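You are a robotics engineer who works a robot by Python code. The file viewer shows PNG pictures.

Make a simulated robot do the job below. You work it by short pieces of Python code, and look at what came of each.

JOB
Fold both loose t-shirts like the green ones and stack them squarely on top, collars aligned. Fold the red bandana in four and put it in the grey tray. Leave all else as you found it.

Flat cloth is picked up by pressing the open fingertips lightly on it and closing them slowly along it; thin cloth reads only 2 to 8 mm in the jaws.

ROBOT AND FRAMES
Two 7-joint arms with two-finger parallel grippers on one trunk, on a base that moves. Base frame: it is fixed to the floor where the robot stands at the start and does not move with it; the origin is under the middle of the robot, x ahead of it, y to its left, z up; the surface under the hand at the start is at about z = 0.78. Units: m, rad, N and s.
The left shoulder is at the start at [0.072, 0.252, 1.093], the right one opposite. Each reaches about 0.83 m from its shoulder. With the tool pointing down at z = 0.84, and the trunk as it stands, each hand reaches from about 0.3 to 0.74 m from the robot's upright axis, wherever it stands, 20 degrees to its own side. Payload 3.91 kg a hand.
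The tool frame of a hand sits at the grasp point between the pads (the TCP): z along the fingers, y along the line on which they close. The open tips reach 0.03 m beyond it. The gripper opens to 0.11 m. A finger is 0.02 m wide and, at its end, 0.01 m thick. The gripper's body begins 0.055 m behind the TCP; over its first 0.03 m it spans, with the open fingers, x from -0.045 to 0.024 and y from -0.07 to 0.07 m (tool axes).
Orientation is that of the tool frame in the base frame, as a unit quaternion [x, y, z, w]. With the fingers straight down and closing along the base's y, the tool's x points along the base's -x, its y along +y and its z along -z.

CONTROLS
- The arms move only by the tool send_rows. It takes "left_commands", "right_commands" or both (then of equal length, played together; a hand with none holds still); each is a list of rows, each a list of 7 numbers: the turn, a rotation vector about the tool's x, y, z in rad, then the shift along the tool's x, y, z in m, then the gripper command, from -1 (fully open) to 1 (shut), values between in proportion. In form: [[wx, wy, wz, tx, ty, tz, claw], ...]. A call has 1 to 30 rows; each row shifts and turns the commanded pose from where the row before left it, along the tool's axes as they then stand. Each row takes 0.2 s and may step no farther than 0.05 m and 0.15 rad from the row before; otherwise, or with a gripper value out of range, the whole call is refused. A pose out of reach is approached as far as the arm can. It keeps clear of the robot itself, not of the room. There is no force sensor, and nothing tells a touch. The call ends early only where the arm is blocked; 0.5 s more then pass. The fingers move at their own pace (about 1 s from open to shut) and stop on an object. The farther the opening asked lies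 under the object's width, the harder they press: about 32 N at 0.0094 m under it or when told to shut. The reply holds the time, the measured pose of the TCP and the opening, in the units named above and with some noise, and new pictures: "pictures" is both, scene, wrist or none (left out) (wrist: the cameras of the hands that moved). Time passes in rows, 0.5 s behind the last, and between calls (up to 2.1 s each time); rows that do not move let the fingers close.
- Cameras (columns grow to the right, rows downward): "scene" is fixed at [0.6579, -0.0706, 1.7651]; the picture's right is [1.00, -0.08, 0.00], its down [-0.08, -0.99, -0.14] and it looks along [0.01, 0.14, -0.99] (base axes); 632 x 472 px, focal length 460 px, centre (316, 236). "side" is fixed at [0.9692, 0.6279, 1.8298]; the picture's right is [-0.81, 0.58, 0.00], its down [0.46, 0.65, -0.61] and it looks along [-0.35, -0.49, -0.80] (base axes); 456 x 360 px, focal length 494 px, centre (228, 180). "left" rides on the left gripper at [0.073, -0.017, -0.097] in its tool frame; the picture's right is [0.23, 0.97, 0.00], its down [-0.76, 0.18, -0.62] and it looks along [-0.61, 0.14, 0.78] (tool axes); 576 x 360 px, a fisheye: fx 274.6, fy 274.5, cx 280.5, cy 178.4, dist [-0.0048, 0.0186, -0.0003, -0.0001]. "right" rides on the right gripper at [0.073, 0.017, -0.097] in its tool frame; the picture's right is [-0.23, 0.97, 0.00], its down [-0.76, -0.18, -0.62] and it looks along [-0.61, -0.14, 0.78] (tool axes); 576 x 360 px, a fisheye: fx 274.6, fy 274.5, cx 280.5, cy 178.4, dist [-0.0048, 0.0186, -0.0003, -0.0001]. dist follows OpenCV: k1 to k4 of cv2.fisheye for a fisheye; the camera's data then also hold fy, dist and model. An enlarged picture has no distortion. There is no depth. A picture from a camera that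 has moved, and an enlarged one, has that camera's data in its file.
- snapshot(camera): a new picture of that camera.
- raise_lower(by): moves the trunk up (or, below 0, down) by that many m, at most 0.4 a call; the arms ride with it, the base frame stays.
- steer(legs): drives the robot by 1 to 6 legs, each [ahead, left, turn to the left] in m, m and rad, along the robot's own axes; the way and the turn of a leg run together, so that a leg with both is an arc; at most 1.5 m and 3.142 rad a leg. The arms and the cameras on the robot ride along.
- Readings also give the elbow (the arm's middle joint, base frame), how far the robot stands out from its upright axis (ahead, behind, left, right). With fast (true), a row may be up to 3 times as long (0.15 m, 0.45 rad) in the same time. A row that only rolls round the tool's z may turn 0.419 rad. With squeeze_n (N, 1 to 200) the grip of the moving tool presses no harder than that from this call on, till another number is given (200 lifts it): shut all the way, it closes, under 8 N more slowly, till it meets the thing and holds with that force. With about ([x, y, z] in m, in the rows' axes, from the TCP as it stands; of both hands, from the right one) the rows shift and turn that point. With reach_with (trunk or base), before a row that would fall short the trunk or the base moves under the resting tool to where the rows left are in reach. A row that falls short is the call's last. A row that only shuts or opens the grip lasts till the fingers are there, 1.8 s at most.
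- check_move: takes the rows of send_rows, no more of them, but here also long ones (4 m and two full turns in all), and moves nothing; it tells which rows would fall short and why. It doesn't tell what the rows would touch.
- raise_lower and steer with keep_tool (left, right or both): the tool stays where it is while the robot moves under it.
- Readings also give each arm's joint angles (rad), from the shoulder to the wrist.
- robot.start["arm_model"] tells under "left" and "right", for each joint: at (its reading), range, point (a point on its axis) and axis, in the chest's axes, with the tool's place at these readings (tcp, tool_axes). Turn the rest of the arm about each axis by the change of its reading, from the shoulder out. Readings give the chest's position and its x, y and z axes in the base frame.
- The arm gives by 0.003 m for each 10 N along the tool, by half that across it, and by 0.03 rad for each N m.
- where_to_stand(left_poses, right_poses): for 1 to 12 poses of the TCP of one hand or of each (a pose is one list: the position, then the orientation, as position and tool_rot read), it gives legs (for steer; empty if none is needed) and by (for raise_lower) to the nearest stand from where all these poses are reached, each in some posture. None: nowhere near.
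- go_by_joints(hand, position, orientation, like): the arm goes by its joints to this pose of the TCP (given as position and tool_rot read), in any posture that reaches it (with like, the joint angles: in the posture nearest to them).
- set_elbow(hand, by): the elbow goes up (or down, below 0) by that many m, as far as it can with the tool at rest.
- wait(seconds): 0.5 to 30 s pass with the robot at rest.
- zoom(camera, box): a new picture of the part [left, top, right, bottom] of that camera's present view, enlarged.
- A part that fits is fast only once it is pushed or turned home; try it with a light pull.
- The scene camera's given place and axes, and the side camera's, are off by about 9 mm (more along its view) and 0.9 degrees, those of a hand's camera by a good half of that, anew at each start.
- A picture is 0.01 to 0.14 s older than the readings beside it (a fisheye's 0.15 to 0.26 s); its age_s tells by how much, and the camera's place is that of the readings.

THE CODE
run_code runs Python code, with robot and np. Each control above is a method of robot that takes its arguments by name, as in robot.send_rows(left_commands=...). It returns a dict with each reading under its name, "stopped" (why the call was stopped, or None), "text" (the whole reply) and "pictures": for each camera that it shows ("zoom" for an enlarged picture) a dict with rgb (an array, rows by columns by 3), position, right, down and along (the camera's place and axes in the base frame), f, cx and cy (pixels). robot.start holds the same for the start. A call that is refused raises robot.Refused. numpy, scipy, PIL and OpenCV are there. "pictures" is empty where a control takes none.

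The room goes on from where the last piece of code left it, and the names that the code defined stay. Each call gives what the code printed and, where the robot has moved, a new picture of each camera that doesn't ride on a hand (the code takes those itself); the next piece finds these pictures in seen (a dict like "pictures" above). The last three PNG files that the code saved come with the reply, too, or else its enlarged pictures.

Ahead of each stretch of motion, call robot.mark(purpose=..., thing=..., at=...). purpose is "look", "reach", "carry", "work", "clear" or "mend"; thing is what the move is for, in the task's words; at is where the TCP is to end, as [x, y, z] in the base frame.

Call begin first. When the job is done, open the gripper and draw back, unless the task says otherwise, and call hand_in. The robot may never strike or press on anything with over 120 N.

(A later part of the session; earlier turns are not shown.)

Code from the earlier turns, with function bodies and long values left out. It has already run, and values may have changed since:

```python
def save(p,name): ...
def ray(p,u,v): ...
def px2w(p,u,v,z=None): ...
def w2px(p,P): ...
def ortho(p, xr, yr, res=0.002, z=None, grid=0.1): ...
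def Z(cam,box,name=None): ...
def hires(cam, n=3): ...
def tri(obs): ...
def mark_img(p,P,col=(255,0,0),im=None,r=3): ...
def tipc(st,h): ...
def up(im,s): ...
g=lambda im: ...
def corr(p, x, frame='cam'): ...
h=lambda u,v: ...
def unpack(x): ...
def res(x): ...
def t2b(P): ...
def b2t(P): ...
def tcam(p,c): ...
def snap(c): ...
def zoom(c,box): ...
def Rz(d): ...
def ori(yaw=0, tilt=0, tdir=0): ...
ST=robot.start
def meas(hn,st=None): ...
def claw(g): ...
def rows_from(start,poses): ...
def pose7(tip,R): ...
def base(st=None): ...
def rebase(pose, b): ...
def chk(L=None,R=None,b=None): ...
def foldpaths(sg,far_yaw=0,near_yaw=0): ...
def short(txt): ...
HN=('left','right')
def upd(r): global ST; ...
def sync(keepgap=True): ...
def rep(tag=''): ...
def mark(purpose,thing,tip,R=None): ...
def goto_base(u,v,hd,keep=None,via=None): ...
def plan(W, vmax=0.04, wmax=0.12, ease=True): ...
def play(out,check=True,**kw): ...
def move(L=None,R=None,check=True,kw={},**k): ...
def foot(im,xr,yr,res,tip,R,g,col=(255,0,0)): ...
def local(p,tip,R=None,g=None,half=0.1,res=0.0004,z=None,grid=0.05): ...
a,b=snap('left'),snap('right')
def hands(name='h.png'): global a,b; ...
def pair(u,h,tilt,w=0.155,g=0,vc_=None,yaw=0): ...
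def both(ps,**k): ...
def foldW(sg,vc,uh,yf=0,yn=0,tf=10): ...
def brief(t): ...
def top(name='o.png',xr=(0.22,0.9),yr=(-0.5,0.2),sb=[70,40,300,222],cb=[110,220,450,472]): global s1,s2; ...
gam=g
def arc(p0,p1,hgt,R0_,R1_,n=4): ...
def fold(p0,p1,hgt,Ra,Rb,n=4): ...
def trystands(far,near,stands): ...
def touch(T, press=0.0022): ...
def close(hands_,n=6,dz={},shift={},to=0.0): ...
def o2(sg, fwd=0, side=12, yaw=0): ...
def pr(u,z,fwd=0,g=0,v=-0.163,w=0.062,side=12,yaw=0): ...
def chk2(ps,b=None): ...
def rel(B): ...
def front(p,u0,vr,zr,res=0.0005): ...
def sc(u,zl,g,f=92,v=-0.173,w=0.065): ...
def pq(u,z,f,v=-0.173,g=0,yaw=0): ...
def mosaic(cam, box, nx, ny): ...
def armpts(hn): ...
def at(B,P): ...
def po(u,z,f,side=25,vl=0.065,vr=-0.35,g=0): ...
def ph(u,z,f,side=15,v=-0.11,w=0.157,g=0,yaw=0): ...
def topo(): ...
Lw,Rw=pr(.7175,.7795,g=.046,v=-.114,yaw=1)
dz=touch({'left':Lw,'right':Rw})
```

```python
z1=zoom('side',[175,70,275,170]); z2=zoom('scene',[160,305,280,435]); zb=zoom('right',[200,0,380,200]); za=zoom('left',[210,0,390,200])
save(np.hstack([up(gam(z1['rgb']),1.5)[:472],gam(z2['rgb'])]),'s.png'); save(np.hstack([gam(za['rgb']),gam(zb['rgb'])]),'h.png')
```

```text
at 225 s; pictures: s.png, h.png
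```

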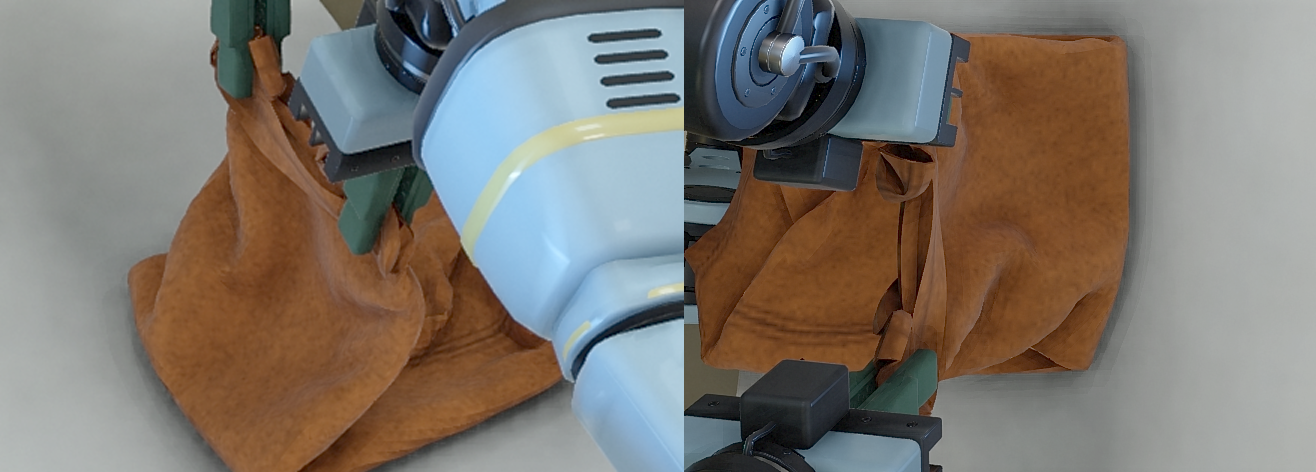

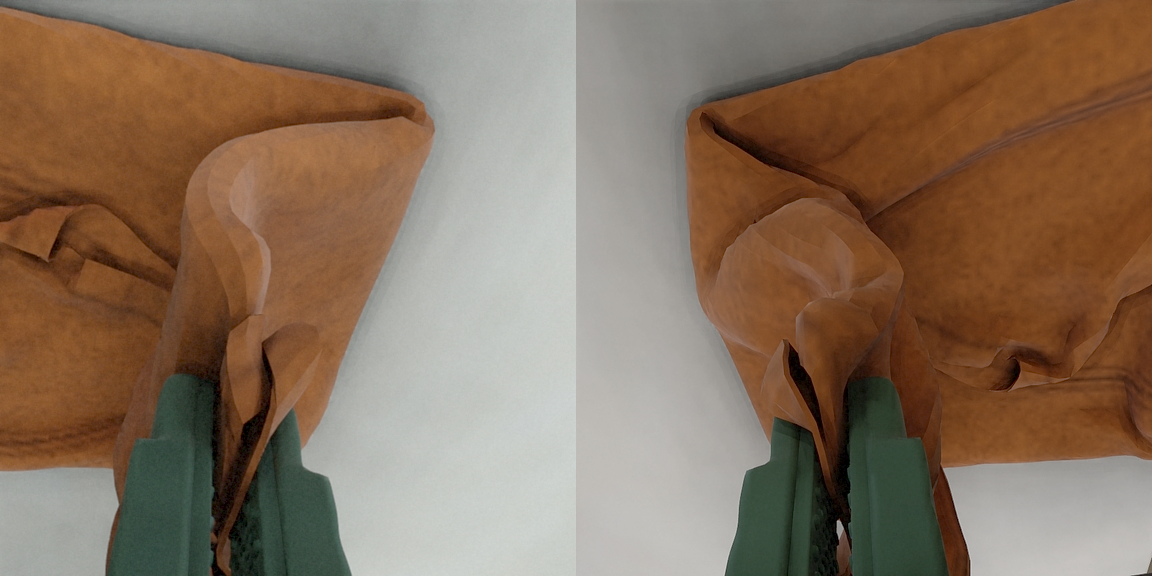

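```python
goto_base(-0.15,-0.124,0,keep='both')
both([pr(.39,.865,25,v=-.125,yaw=2),pr(.342,.818,44,v=-.127,yaw=2)],vmax=0.022); rep()
def topn(): top(xr=(0.2,0.65),yr=(-0.35,0.1),sb=[160,70,310,190],cb=[90,270,320,442])
hands('h0.png'); topn()
```

```text
t=232.0 base=[-0.15  -0.123 -0.03 ]
  left tip [ 0.3404 -0.0654  0.8218] err(mm) [ 0.5 -0.3 -0.2] rot 0.2 gap 0.0061
  right tip [ 0.3442 -0.1892  0.8178] err(mm) [ 0.  -0.2 -0.2] rot 0.2 gap 0.0051
at 232 s; pictures: scene, side, h0.png, o.png
```

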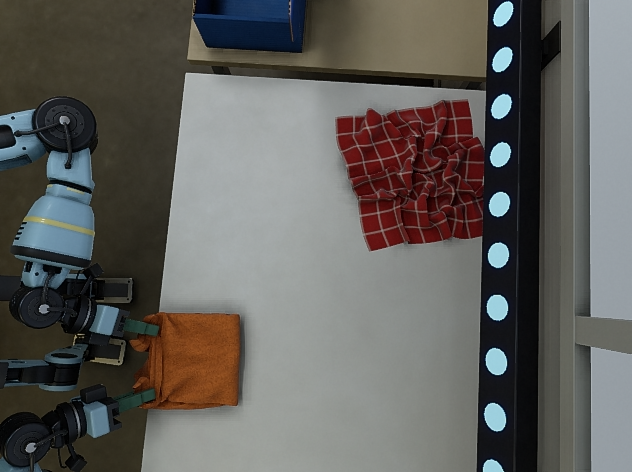

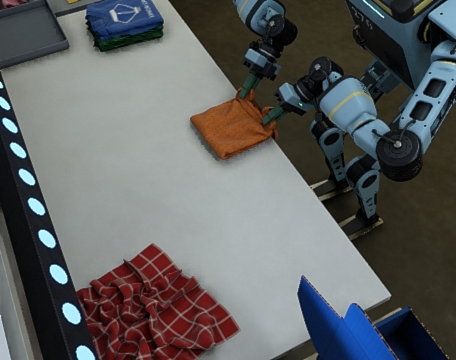

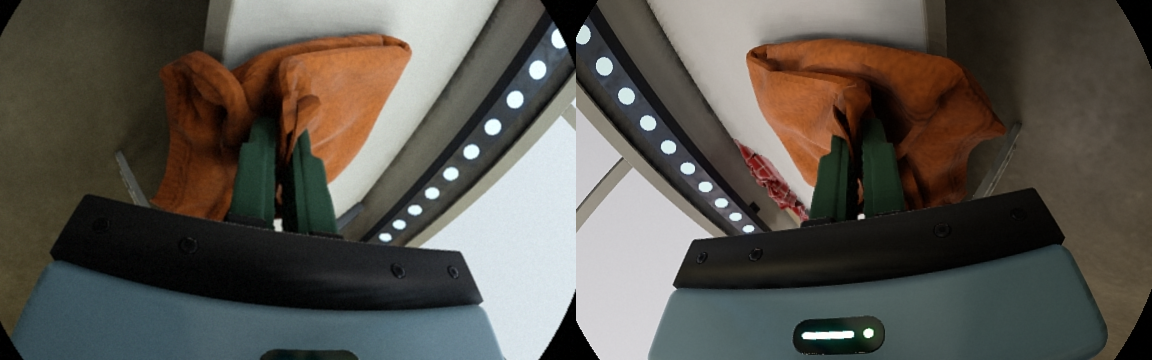

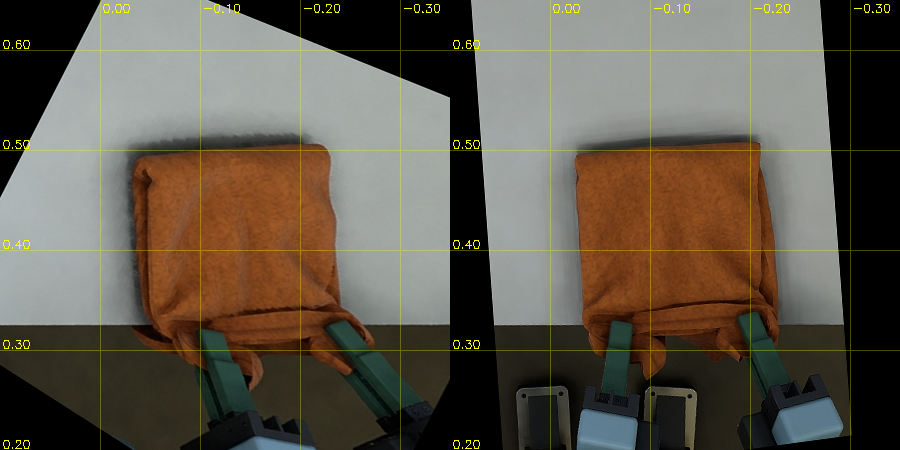

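```python
both([pr(.336,.803,50,v=-.130,yaw=0)],vmax=0.015)
mark('reach','folded orange t-shirt',[0.32,-0.065,0.78],o2(1,85))
both([pr(.322,.802,54,v=-.13,g=.03),pr(.275,.80,64,v=-.13,g=.042),pr(.24,.785,80,v=-.13,g=.07)],vmax=0.025); rep()
hands('h0.png'); topn()
za=zoom('left',[170,0,390,220]); zb=zoom('right',[186,0,406,220])
save(np.hstack([gam(za['rgb']),gam(zb['rgb'])]),'h.png')
save(np.vstack([front(a,0.30,(-0.29,0.03),(0.69,0.85)),front(b,0.30,(-0.29,0.03),(0.69,0.85))]),'f.png')
```

```text
t=234.7 base=[-0.15  -0.123 -0.03 ]
  left tip [ 0.2399 -0.0683  0.789 ] err(mm) [-0.1 -0.3 -0. ] rot 0.3 gap 0.0698
  right tip [ 0.2395 -0.1924  0.7851] err(mm) [-0.5 -0.4  0.1] rot 0.1 gap 0.0697
at 235 s; pictures: scene, side, o.png, h.png, f.png
```

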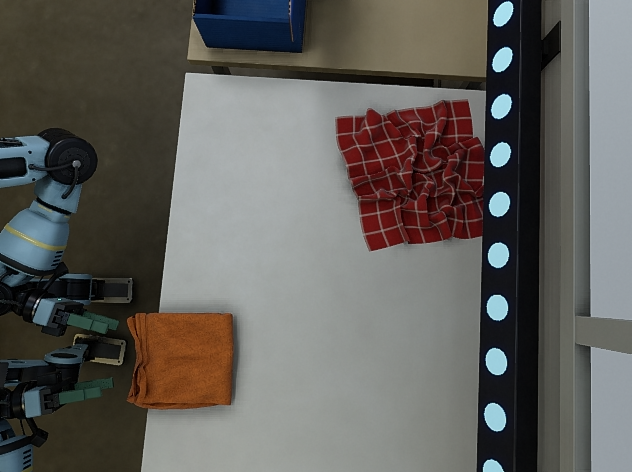

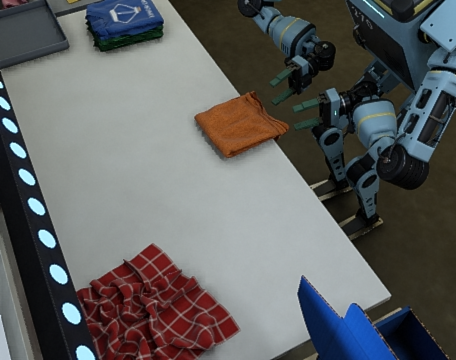

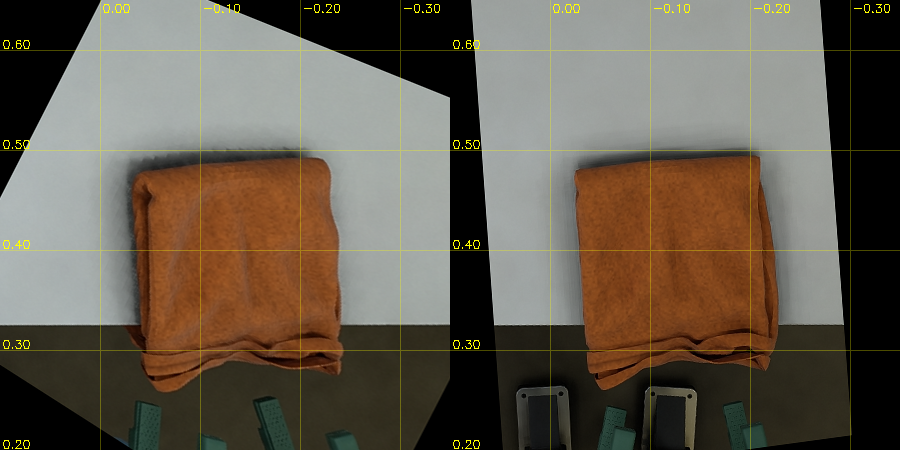

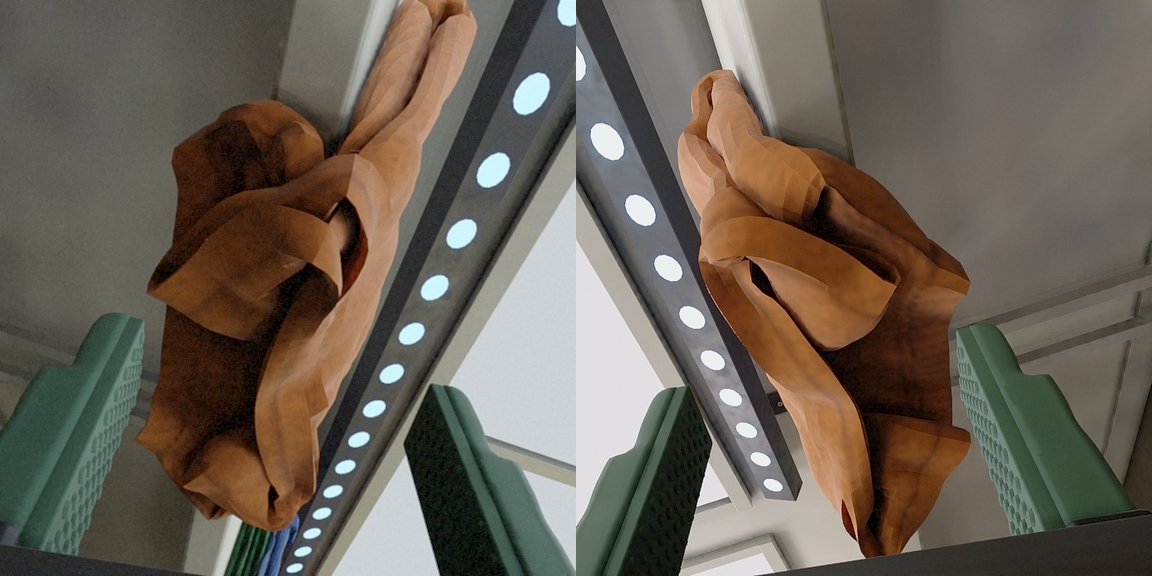

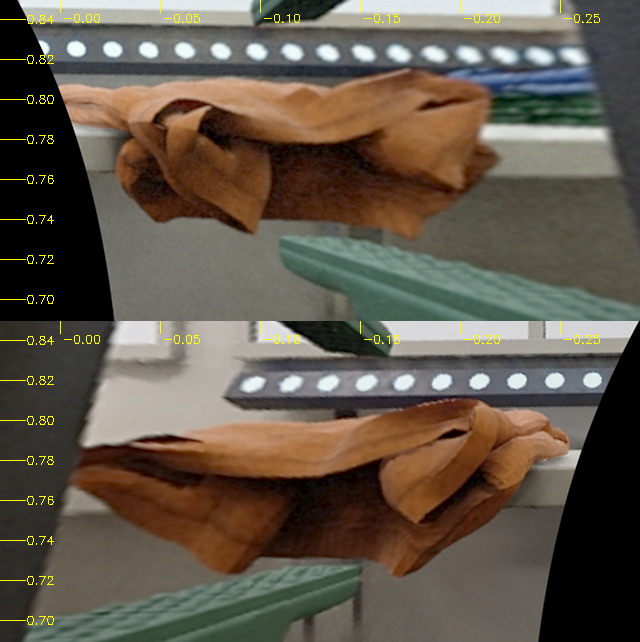

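```python
V0=-0.129
seq=[sc(.25,.708,.11,v=V0,w=.063),sc(.345,.708,.11,v=V0,w=.063)]
both(seq,vmax=0.03)
both([sc(.333,.728,.10,v=V0,w=.063),sc(.317,.746,.085,v=V0,w=.063),sc(.316,.765,.058,v=V0,w=.063),sc(.316,.776,.04,v=V0,w=.063)],vmax=0.015); rep()
za=zoom('left',[170,0,390,220]); zb=zoom('right',[186,0,406,220])
save(np.hstack([gam(za['rgb']),gam(zb['rgb'])]),'h.png'); save(up(zoom('side',[180,75,330,175])['rgb'],1.5),'s.png'); topn()
```

```text
t=238.8 base=[-0.15  -0.123 -0.03 ]
  left tip [ 0.3159 -0.0656  0.8017] err(mm) [-0.1  0.4 -0.3] rot 0.2 gap 0.0400
  right tip [ 0.3159 -0.1923  0.7955] err(mm) [-0.1 -0.3 -0.5] rot 0.3 gap 0.0396
at 239 s; pictures: scene, side, h.png, s.png, o.png
```

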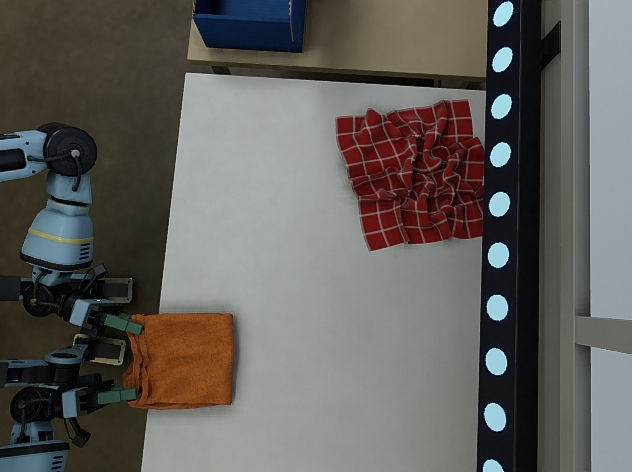

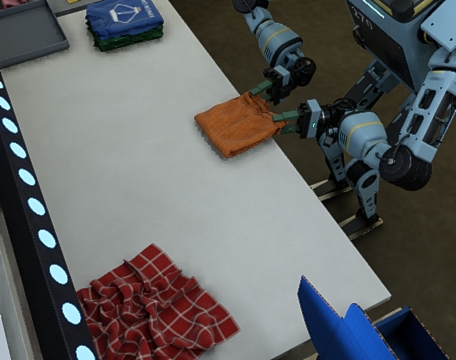

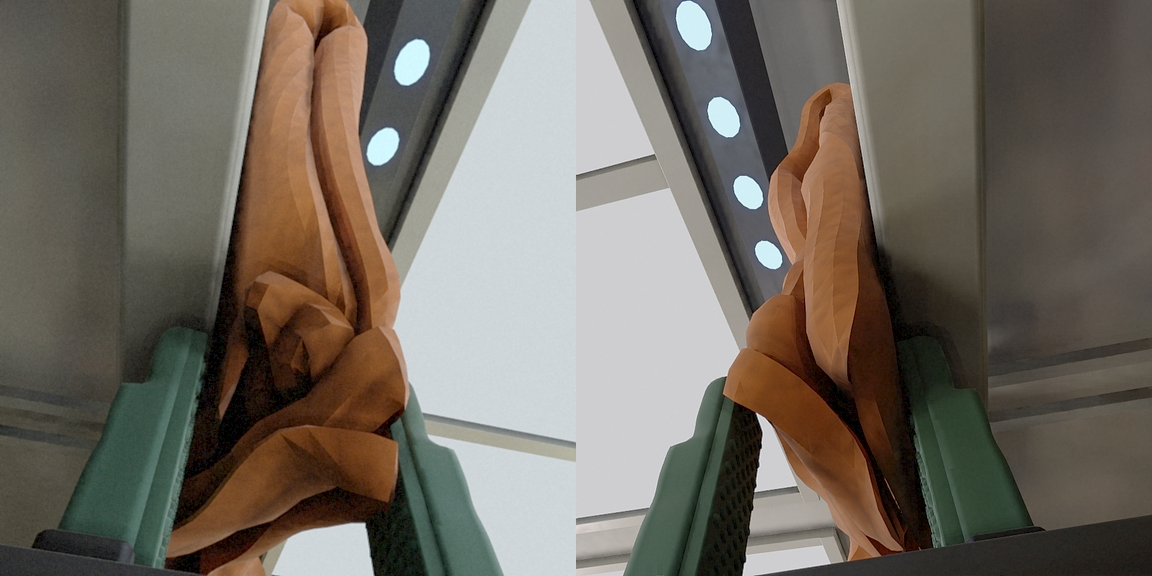

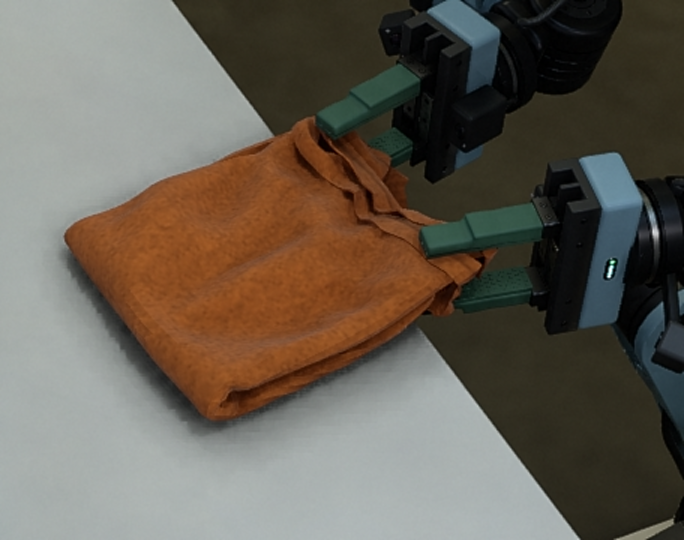

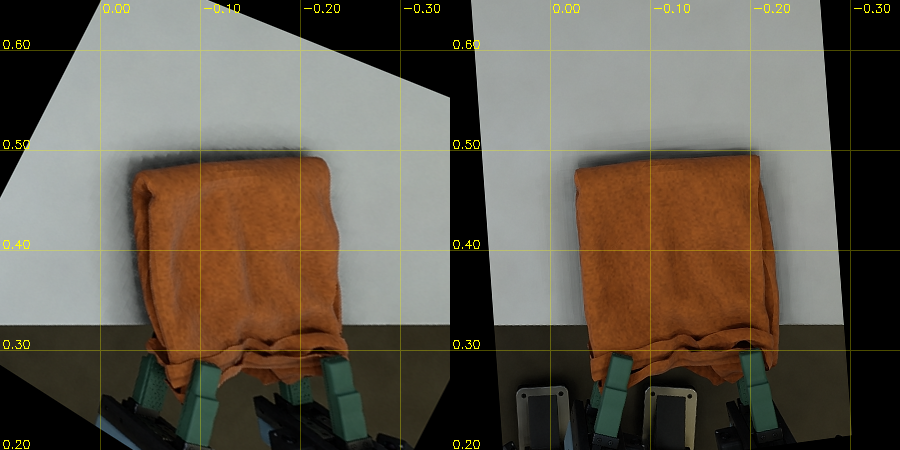

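```python
close(HN,n=4,shift={'left':[0,0,-.010],'right':[0,0,-.010]}); rep()
def pq(u,z,f,v=V0,g=0,yaw=0): return pr(u,z,f,g=g,v=v,w=0.063,yaw=yaw)
if min(ST['left_finger_gap'],ST['right_finger_gap'])>0.005:
    mark('carry','folded orange t-shirt',[0.59,-0.655,0.87],o2(1,-25))
    both([pq(.32,.83,78),pq(.335,.94,48),pq(.32,1.07,15)],vmax=0.032); rep()
    hands('h1.png'); z=zoom('side',[170,20,330,150]); save(z,'s.png'); sc_=snap('scene')
```

```text
t=240.2 base=[-0.15  -0.123 -0.03 ]
  left tip [ 0.3157 -0.0663  0.7914] err(mm) [-0.3 -0.3 -0.6] rot 0.3 gap 0.0102
  right tip [ 0.3161 -0.1923  0.7861] err(mm) [ 0.1 -0.3  0.1] rot 0.3 gap 0.0079
 t=243.4 base=[-0.15  -0.123 -0.03 ]
  left tip [ 0.3196 -0.0668  1.0749] err(mm) [-0.4 -0.8  0.9] rot 0.0 gap 0.0096
  right tip [ 0.3197 -0.1916  1.0703] err(mm) [-0.3  0.4  0.3] rot 0.2 gap 0.0078
at 244 s; pictures: scene, side, h1.png, s.png
```

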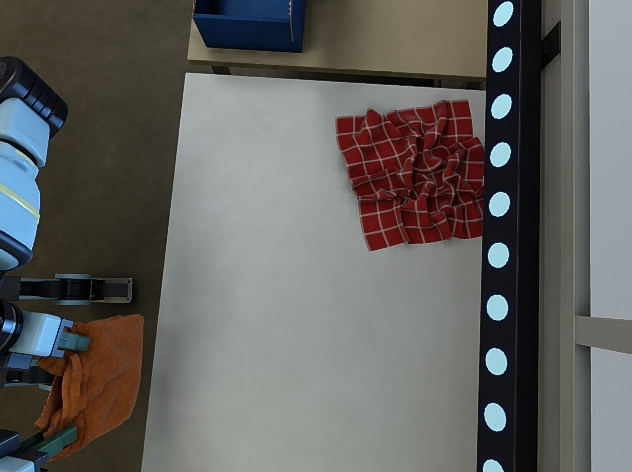

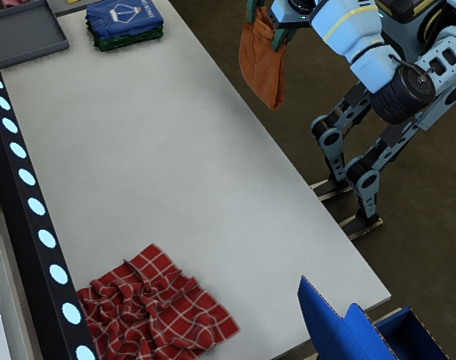

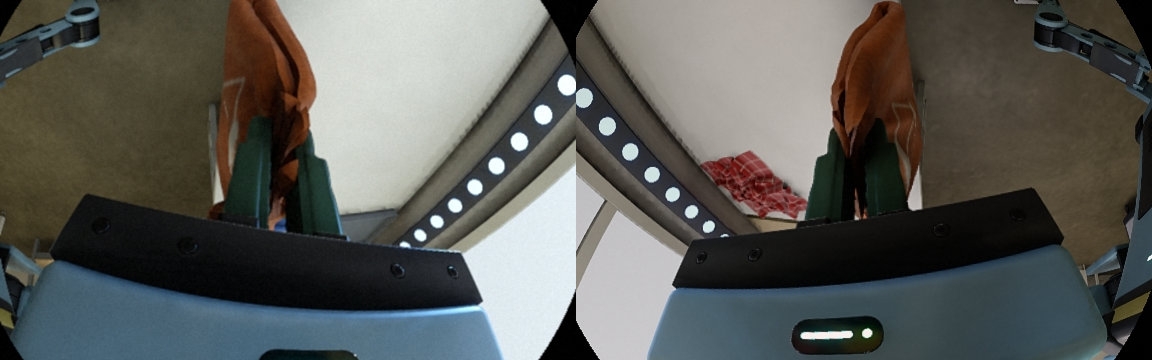

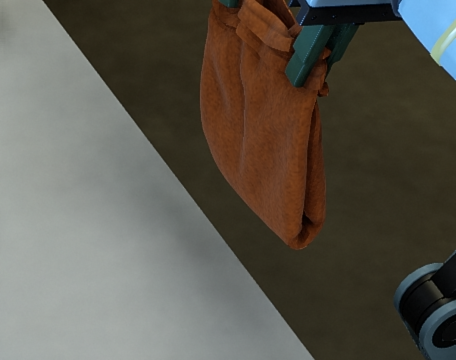

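```python
goto_base(0.065,-0.712,0); rep()
hands('h0.png'); a0,b0=a,b
both([pq(.47,1.06,8,v=-.718,yaw=-2),pq(.425,1.035,2,v=-.718,yaw=-4)],vmax=0.028); rep()
hands('h1.png'); z=zoom('side',[85,0,205,95])
za=zoom('left',[150,0,390,200]); zb=zoom('right',[186,0,426,200])
save(np.hstack([gam(za['rgb']),gam(zb['rgb'])]),'h.png')
save(np.vstack([np.hstack([ortho(p,(0.35,0.7),(-0.9,-0.54),0.0007,z=zz,grid=.05) for p,zz in((aa,0.838),(bb,0.833))]) for aa,bb in((a0,b0),(a,b))]),'o.png'); save(z,'s.png')
```

```text
t=250.3 base=[ 0.063 -0.71  -0.202]
  left tip [ 0.5334 -0.6531  1.0741] err(mm) [0. 0. 0.] rot 0.0 gap 0.0096
  right tip [ 0.5333 -0.7789  1.0697] err(mm) [0. 0. 0.] rot 0.0 gap 0.0078
 t=252.0 base=[ 0.063 -0.709 -0.202]
  left tip [ 0.4294 -0.6542  1.0387] err(mm) [ 0.   0.9 -0.3] rot 0.3 gap 0.0095
  right tip [ 0.4203 -0.781   1.0347] err(mm) [-0.3 -0.1 -0.3] rot 0.3 gap 0.0078
at 252 s; pictures: scene, side, h.png, o.png, s.png
```

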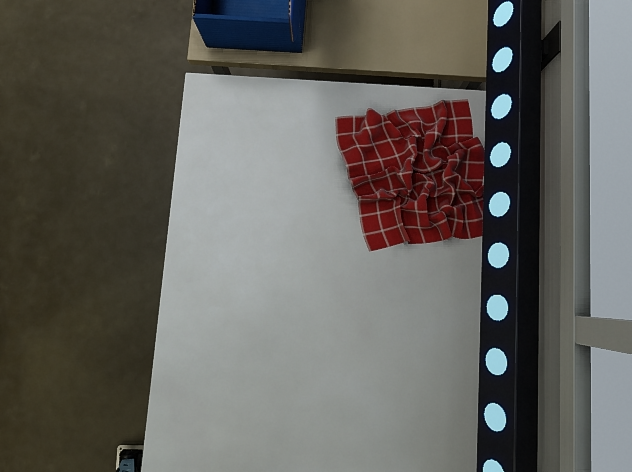

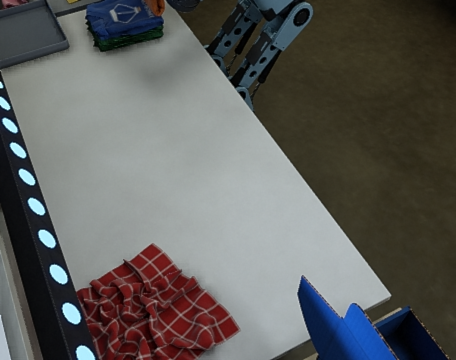

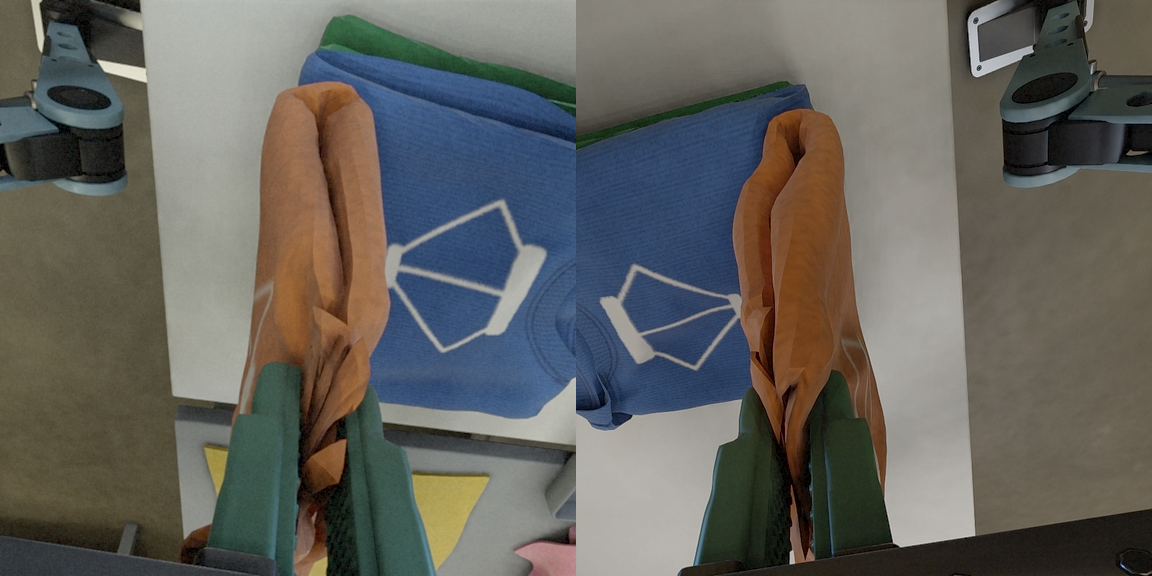

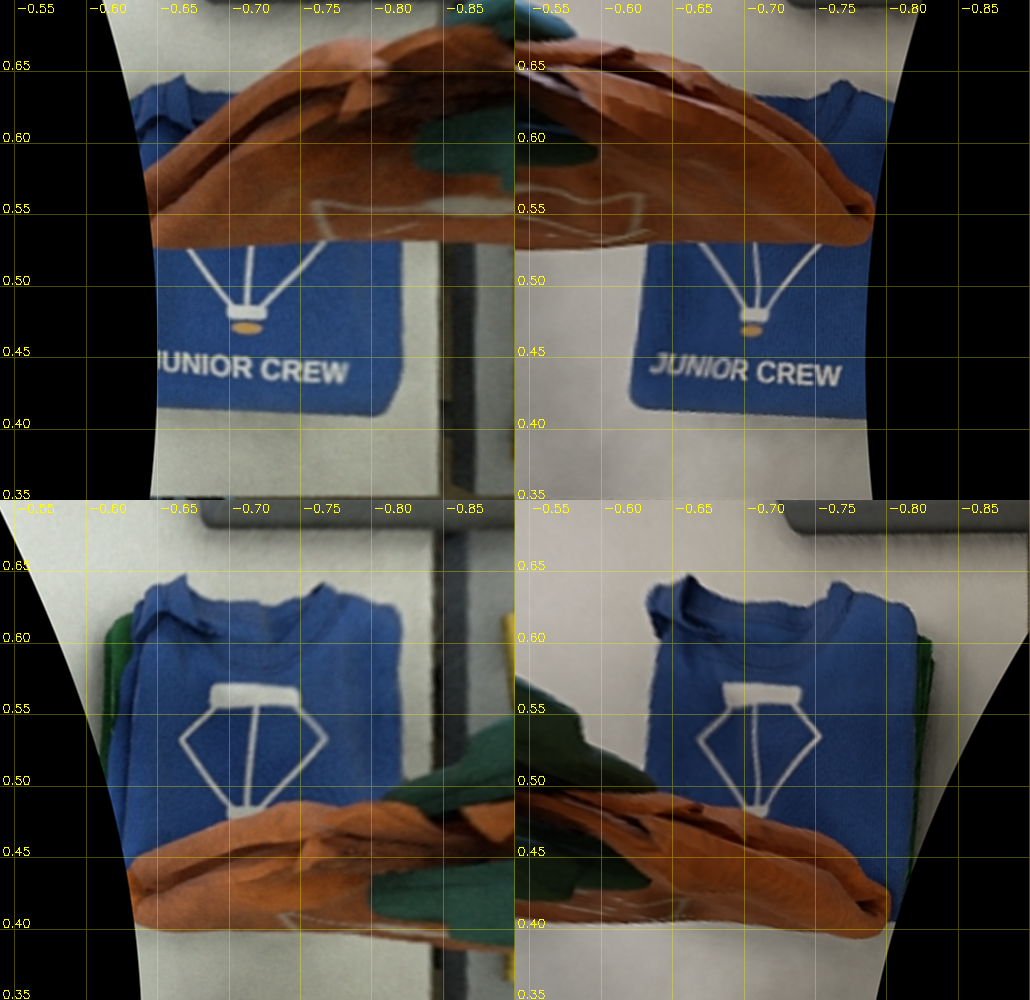

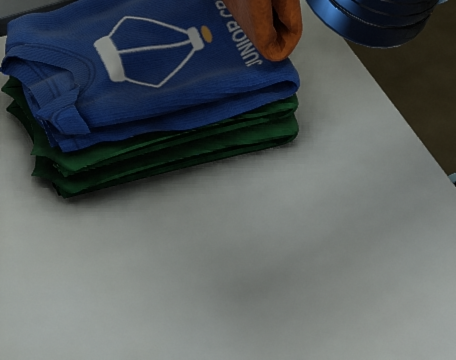

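```python
print('orange L',tri([(za,322,85),(z,280,60)]),'R',px2w(zb,800-576,112,0.856))
print('blue nearL',tri([(za,315,52),(z,298,85)]))
for nm,p1,p2 in[('cap L',(527,246),(644,362)),('cap R',(490,333),(603,299)),('lant L',(502,201),(697,369)),('lant R',(443,350),(635,265))]:
    print(nm,tri([(za,*p1),(zb,p2[0]-576,p2[1])]))
hands('h1.png')
print(px2w(a,446,60,.83))
```

```text
orange L (array([ 0.4288, -0.6258,  0.8592]), array([0.0023, 0.0023])) R [ 0.4102 -0.8055  0.856 ]
blue nearL (array([ 0.4213, -0.6179,  0.8363]), array([0.001, 0.001]))
cap L (array([ 0.5619, -0.6882,  0.8401]), array([0.0012, 0.0012]))
cap R (array([ 0.5596, -0.7442,  0.8475]), array([0.0002, 0.0002]))
lant L (array([ 0.5338, -0.6672,  0.8358]), array([0.0027, 0.0027]))
lant R (array([ 0.5295, -0.7593,  0.851 ]), array([0.0025, 0.0025]))
[ 0.6553 -0.6545  0.83  ]
at 253 s; pictures: h1.png
```

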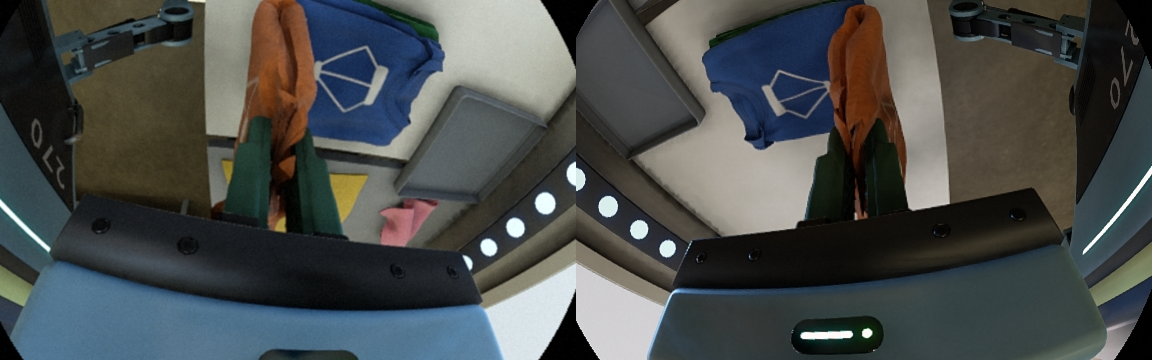

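```python
seq=[pq(.436,1.008,-2,v=-.719,yaw=-2),pq(.485,.98,-10,v=-.721,yaw=-1.5),pq(.545,.925,-21,v=-.723,yaw=-1),pq(.587,.873,-32,v=-.724,yaw=-.5)]
print(chk2(seq+[pq(.595,.866,-33,v=-.724),pq(.635,.885,-28,v=-.724,g=.035),pq(.66,.92,-18,v=-.724,g=.04)]))
both(seq,vmax=0.02); rep()
za=zoom('left',[70,0,290,220]); zb=zoom('right',[280,0,500,220]); hands('h1.png')
save(np.hstack([gam(za['rgb']),gam(zb['rgb'])]),'h.png'); save(zoom('side',[75,0,205,100]),'s.png')
```

```text
every row is in reach
 t=255.9 base=[ 0.063 -0.709 -0.202]
  left tip [ 0.587  -0.6611  0.8772] err(mm) [-0.6 -0.1  0.2] rot 0.4 gap 0.0093
  right tip [ 0.5866 -0.7871  0.8729] err(mm) [ 0.2 -0.1 -0.1] rot 0.4 gap 0.0077
at 256 s; pictures: scene, side, h1.png, h.png, s.png
```

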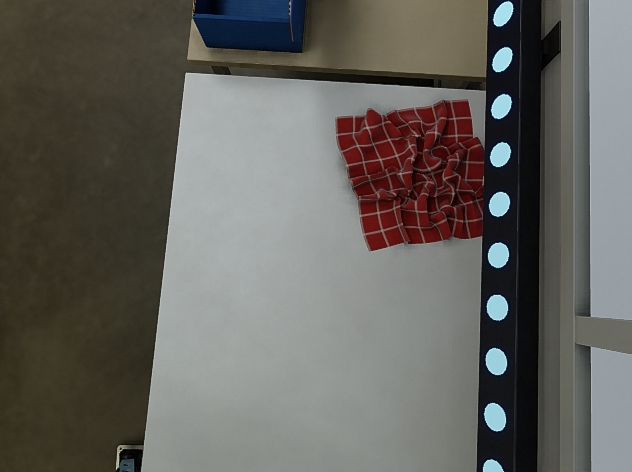

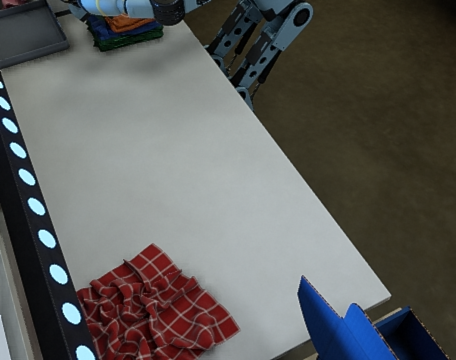

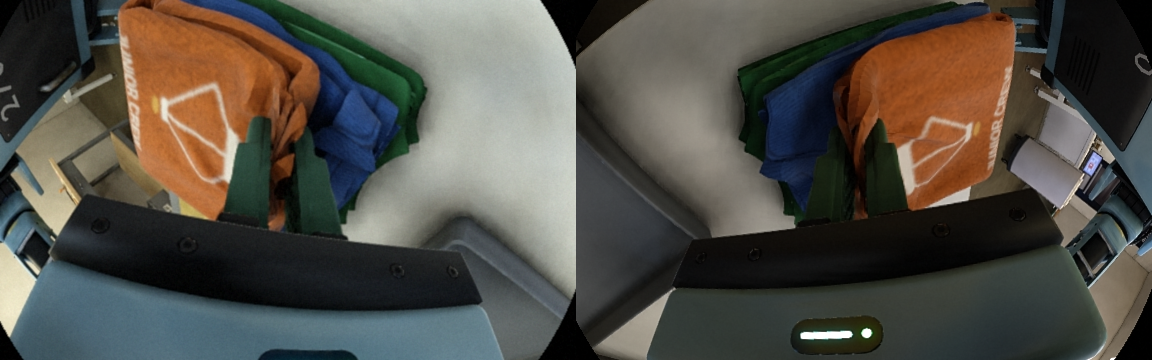

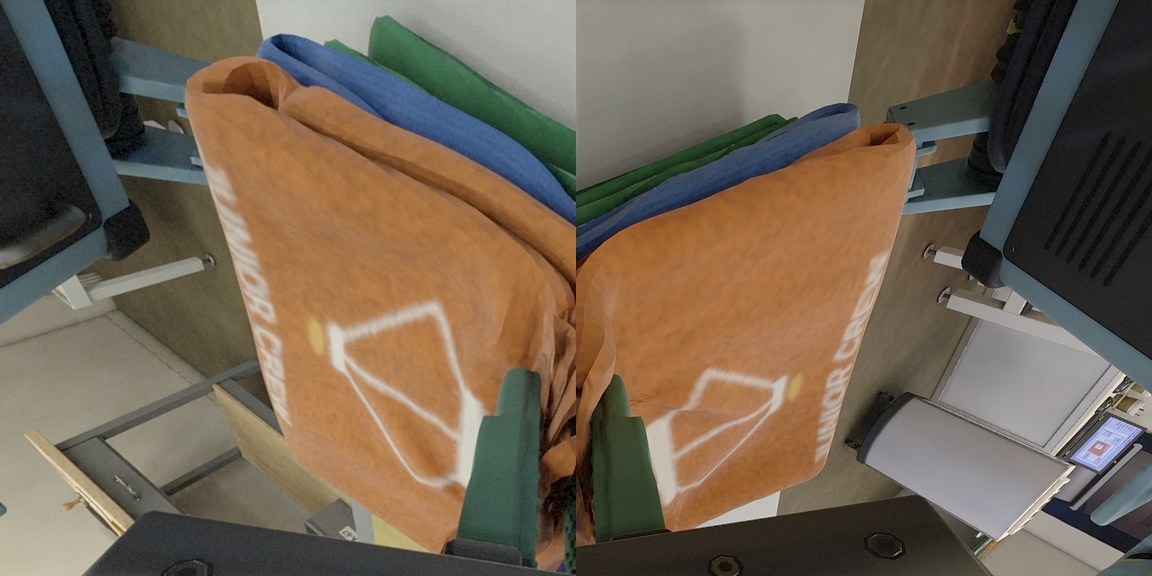

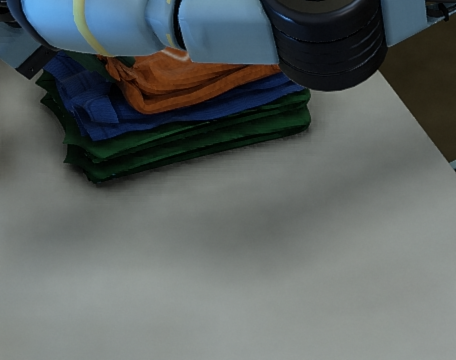

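```python
for nm,p1,p2 in[('L',(190,82),(822,470)),('R',(298,468),(912,138)),('knob',(317,337),(796,387))]:
    print(nm,tri([(za,*p1),(zb,p2[0]-576,p2[1])]))
print('blue L',px2w(za,265,42,0.835),'blue R',px2w(zb,855-576,108,0.83))
```

```text
L (array([ 0.4396, -0.6249,  0.8798]), array([0.0002, 0.0002]))
R (array([ 0.4388, -0.8122,  0.8809]), array([0.0019, 0.0019]))
knob (array([ 0.465 , -0.7087,  0.8695]), array([0.0013, 0.0013]))
blue L [ 0.4128 -0.6223  0.835 ] blue R [ 0.3991 -0.8052  0.83  ]
at 256 s; pictures: none, as the robot has not moved
```

```python
both([pq(.590,.865,-34,v=-.724)],vmax=0.012)
mark('clear','folded orange t-shirt',[0.68,-0.66,0.93])
both([pq(.594,.866,-34,v=-.724,g=.03),pq(.628,.877,-30,v=-.724,g=.036),pq(.665,.895,-20,v=-.724,g=.04),pq(.685,.94,-8,v=-.724,g=.04)],vmax=0.022); rep()
hands('h1.png'); z=zoom('side',[70,0,190,95]); save(up(z['rgb'],2),'s.png')
za=zoom('left',[50,0,290,220]); zb=zoom('right',[280,0,520,220])
save(np.hstack([gam(za['rgb']),gam(zb['rgb'])]),'h.png')
```

```text
t=259.4 base=[ 0.063 -0.709 -0.202]
  left tip [ 0.6848 -0.6613  0.9442] err(mm) [-0.2 -0.3  0.2] rot 0.1 gap 0.0401
  right tip [ 0.6856 -0.7867  0.9403] err(mm) [0.6 0.3 0.3] rot 0.2 gap 0.0397
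at 259 s; pictures: scene, side, h1.png, s.png, h.png
```

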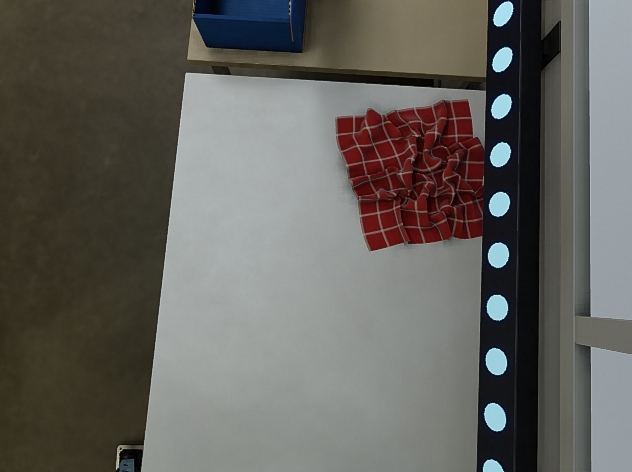

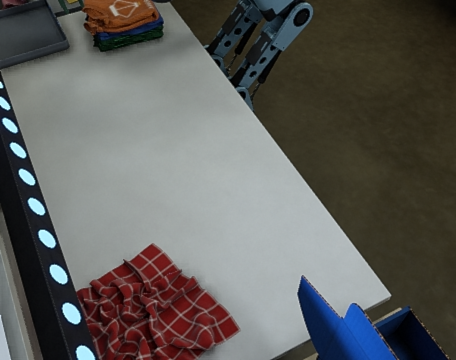

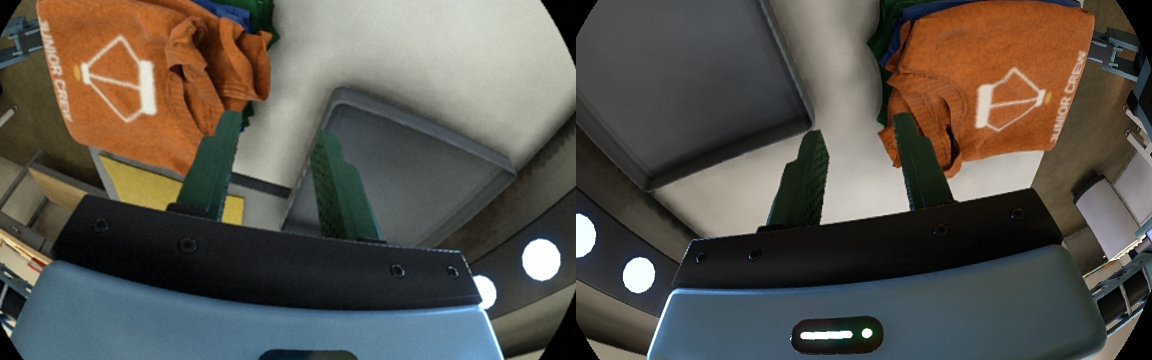

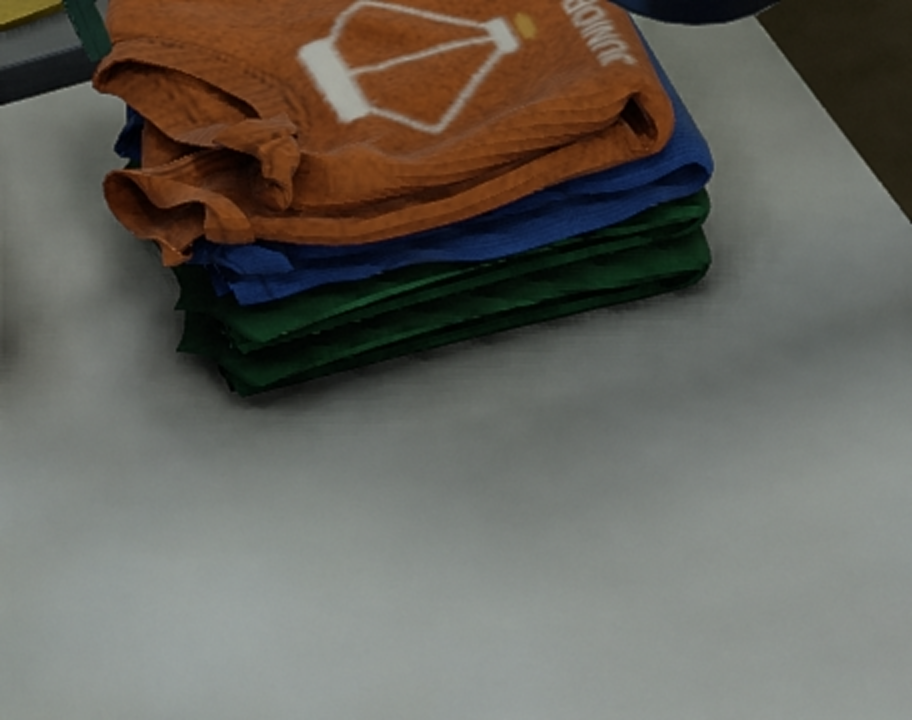

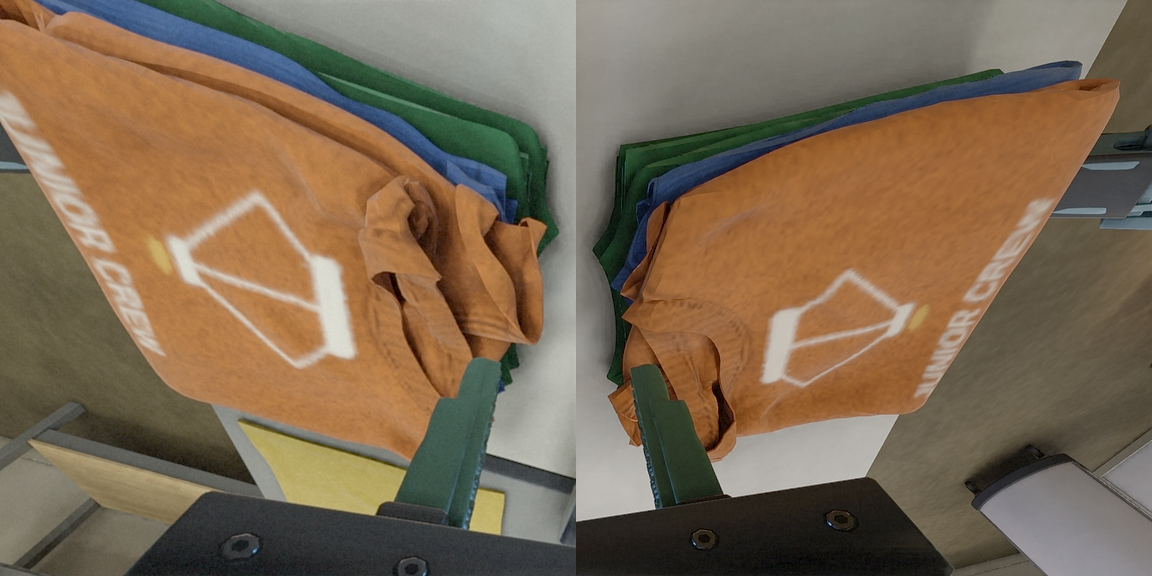

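```python
zs=zoom('side',[76,0,146,55]); za2=zoom('left',[150,0,290,140]); zb2=zoom('right',[280,50,420,190])
save(up(gam(zs['rgb']),2),'s.png'); save(np.hstack([gam(za2['rgb']),gam(zb2['rgb'])]),'h.png')
for nm,p1,p2 in[('knob',(160,256),(918,318))]: print(nm,tri([(za,*p1),(zb,p2[0]-576,p2[1])]))
for nm,p1,p2 in[('hem loop',(535,342),(107,180)),('hem corner',(545,222),(168,265)),('shoulder bunch',(403,177),(285,208)),('collar fold',(372,275),(280,120)),('green sh L',(533,122),(238,393)),('green col L',(557,232),(178,350))]:
    print(nm,tri([(za,*p1),(z,p2[0]/2,p2[1]/2)]))
save(np.hstack([ortho(a,(0.38,0.72),(-0.9,-0.56),0.0006,z=0.865,grid=.05),ortho(b,(0.38,0.72),(-0.9,-0.56),0.0006,z=0.86,grid=.05)]),'o.png')
```

```text
knob (array([ 0.4661, -0.7081,  0.8687]), array([0.0016, 0.0016]))
hem loop (array([ 0.6657, -0.6981,  0.8599]), array([0.0003, 0.0003]))
hem corner (array([ 0.658 , -0.6412,  0.8508]), array([0.0005, 0.0005]))
shoulder bunch (array([ 0.6027, -0.6339,  0.8685]), array([0.0033, 0.0033]))
collar fold (array([ 0.5905, -0.6724,  0.8834]), array([0.0017, 0.0017]))
green sh L (array([ 0.6413, -0.6184,  0.7962]), array([0.0057, 0.0057]))
green col L (array([ 0.659 , -0.6673,  0.7893]), array([0.0011, 0.0011]))
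at 259 s; pictures: s.png, h.png, o.png
```

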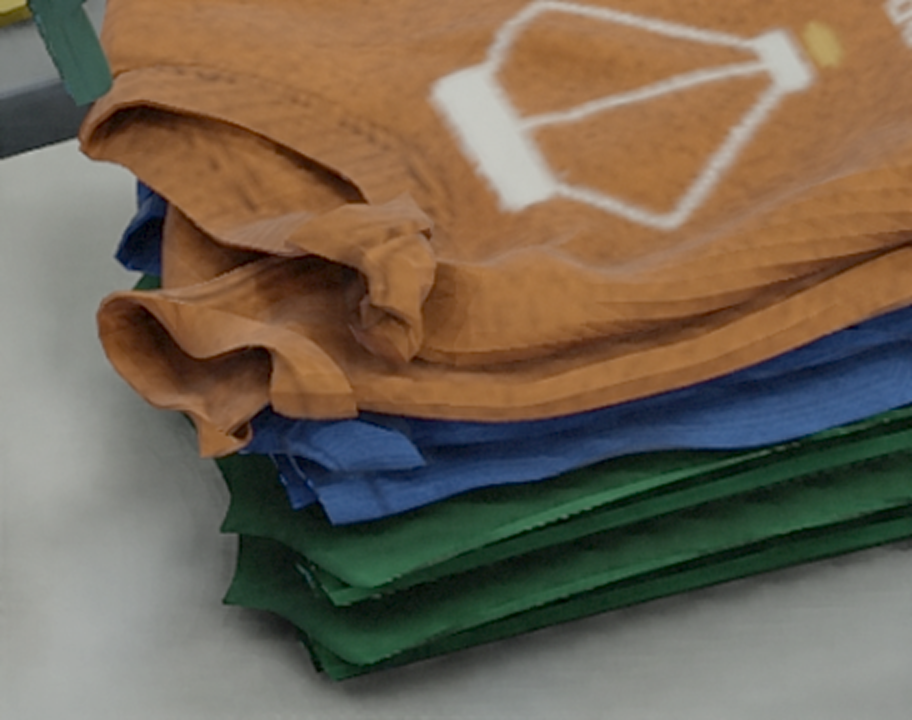

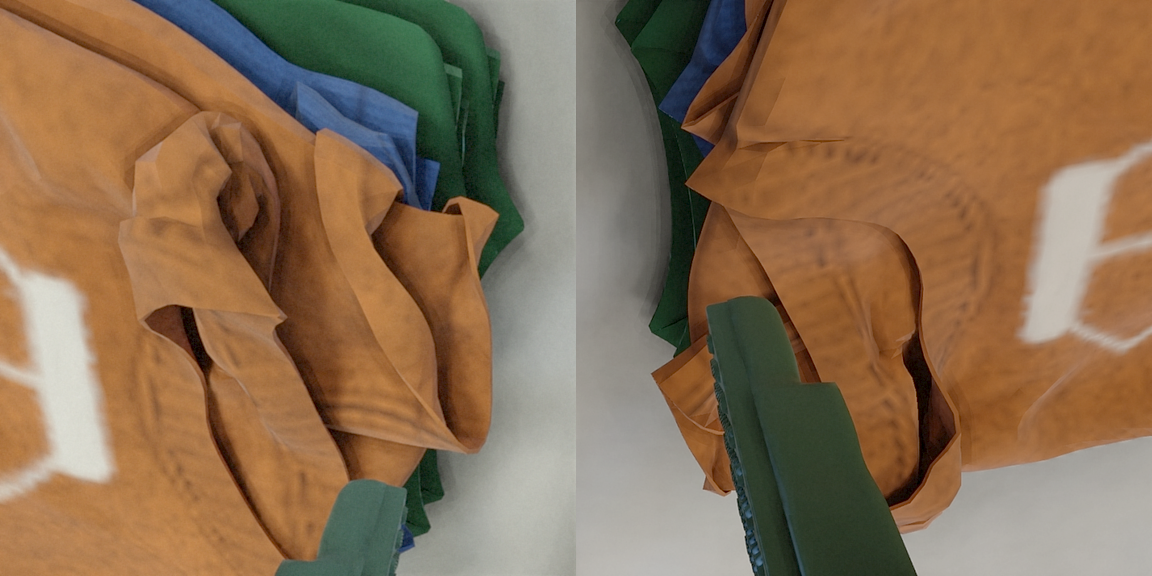

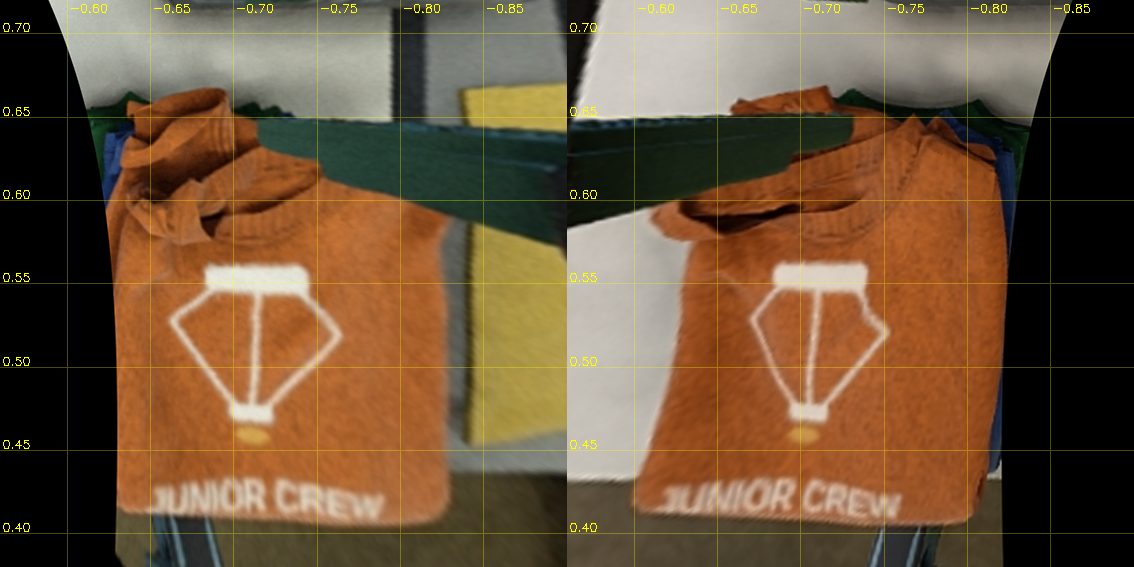

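```python
mark('work','orange t-shirt collar',[0.65,-0.658,0.872])
Ro=o2(1,0,10)
move([([0.60,-0.657,0.925],Ro,.015),([0.558,-0.656,0.89],Ro,0.004),([0.565,-0.656,0.8725],Ro,0.004),([0.648,-0.658,0.871],Ro,0.004),([0.655,-0.655,0.90],Ro,0.01),([0.60,-0.64,0.97],o2(1,0,12),.04)],vmax=0.022); rep()
hands('h1.png'); zs=zoom('side',[76,0,176,79]); save(up(gam(zs['rgb']),2),'s.png')
save(np.hstack([ortho(a,(0.38,0.72),(-0.9,-0.56),0.0006,z=0.865,grid=.05),ortho(b,(0.38,0.72),(-0.9,-0.56),0.0006,z=0.86,grid=.05)]),'o.png')
```

```text
t=263.4 base=[ 0.063 -0.709 -0.202]
  left tip [ 0.5996 -0.6395  0.9699] err(mm) [-0.4  0.5 -0.1] rot 0.3 gap 0.0404
  right tip [ 0.6853 -0.7866  0.9401] err(mm) [0.3 0.4 0.1] rot 0.2 gap 0.0397
at 263 s; pictures: scene, side, h1.png, s.png, o.png
```

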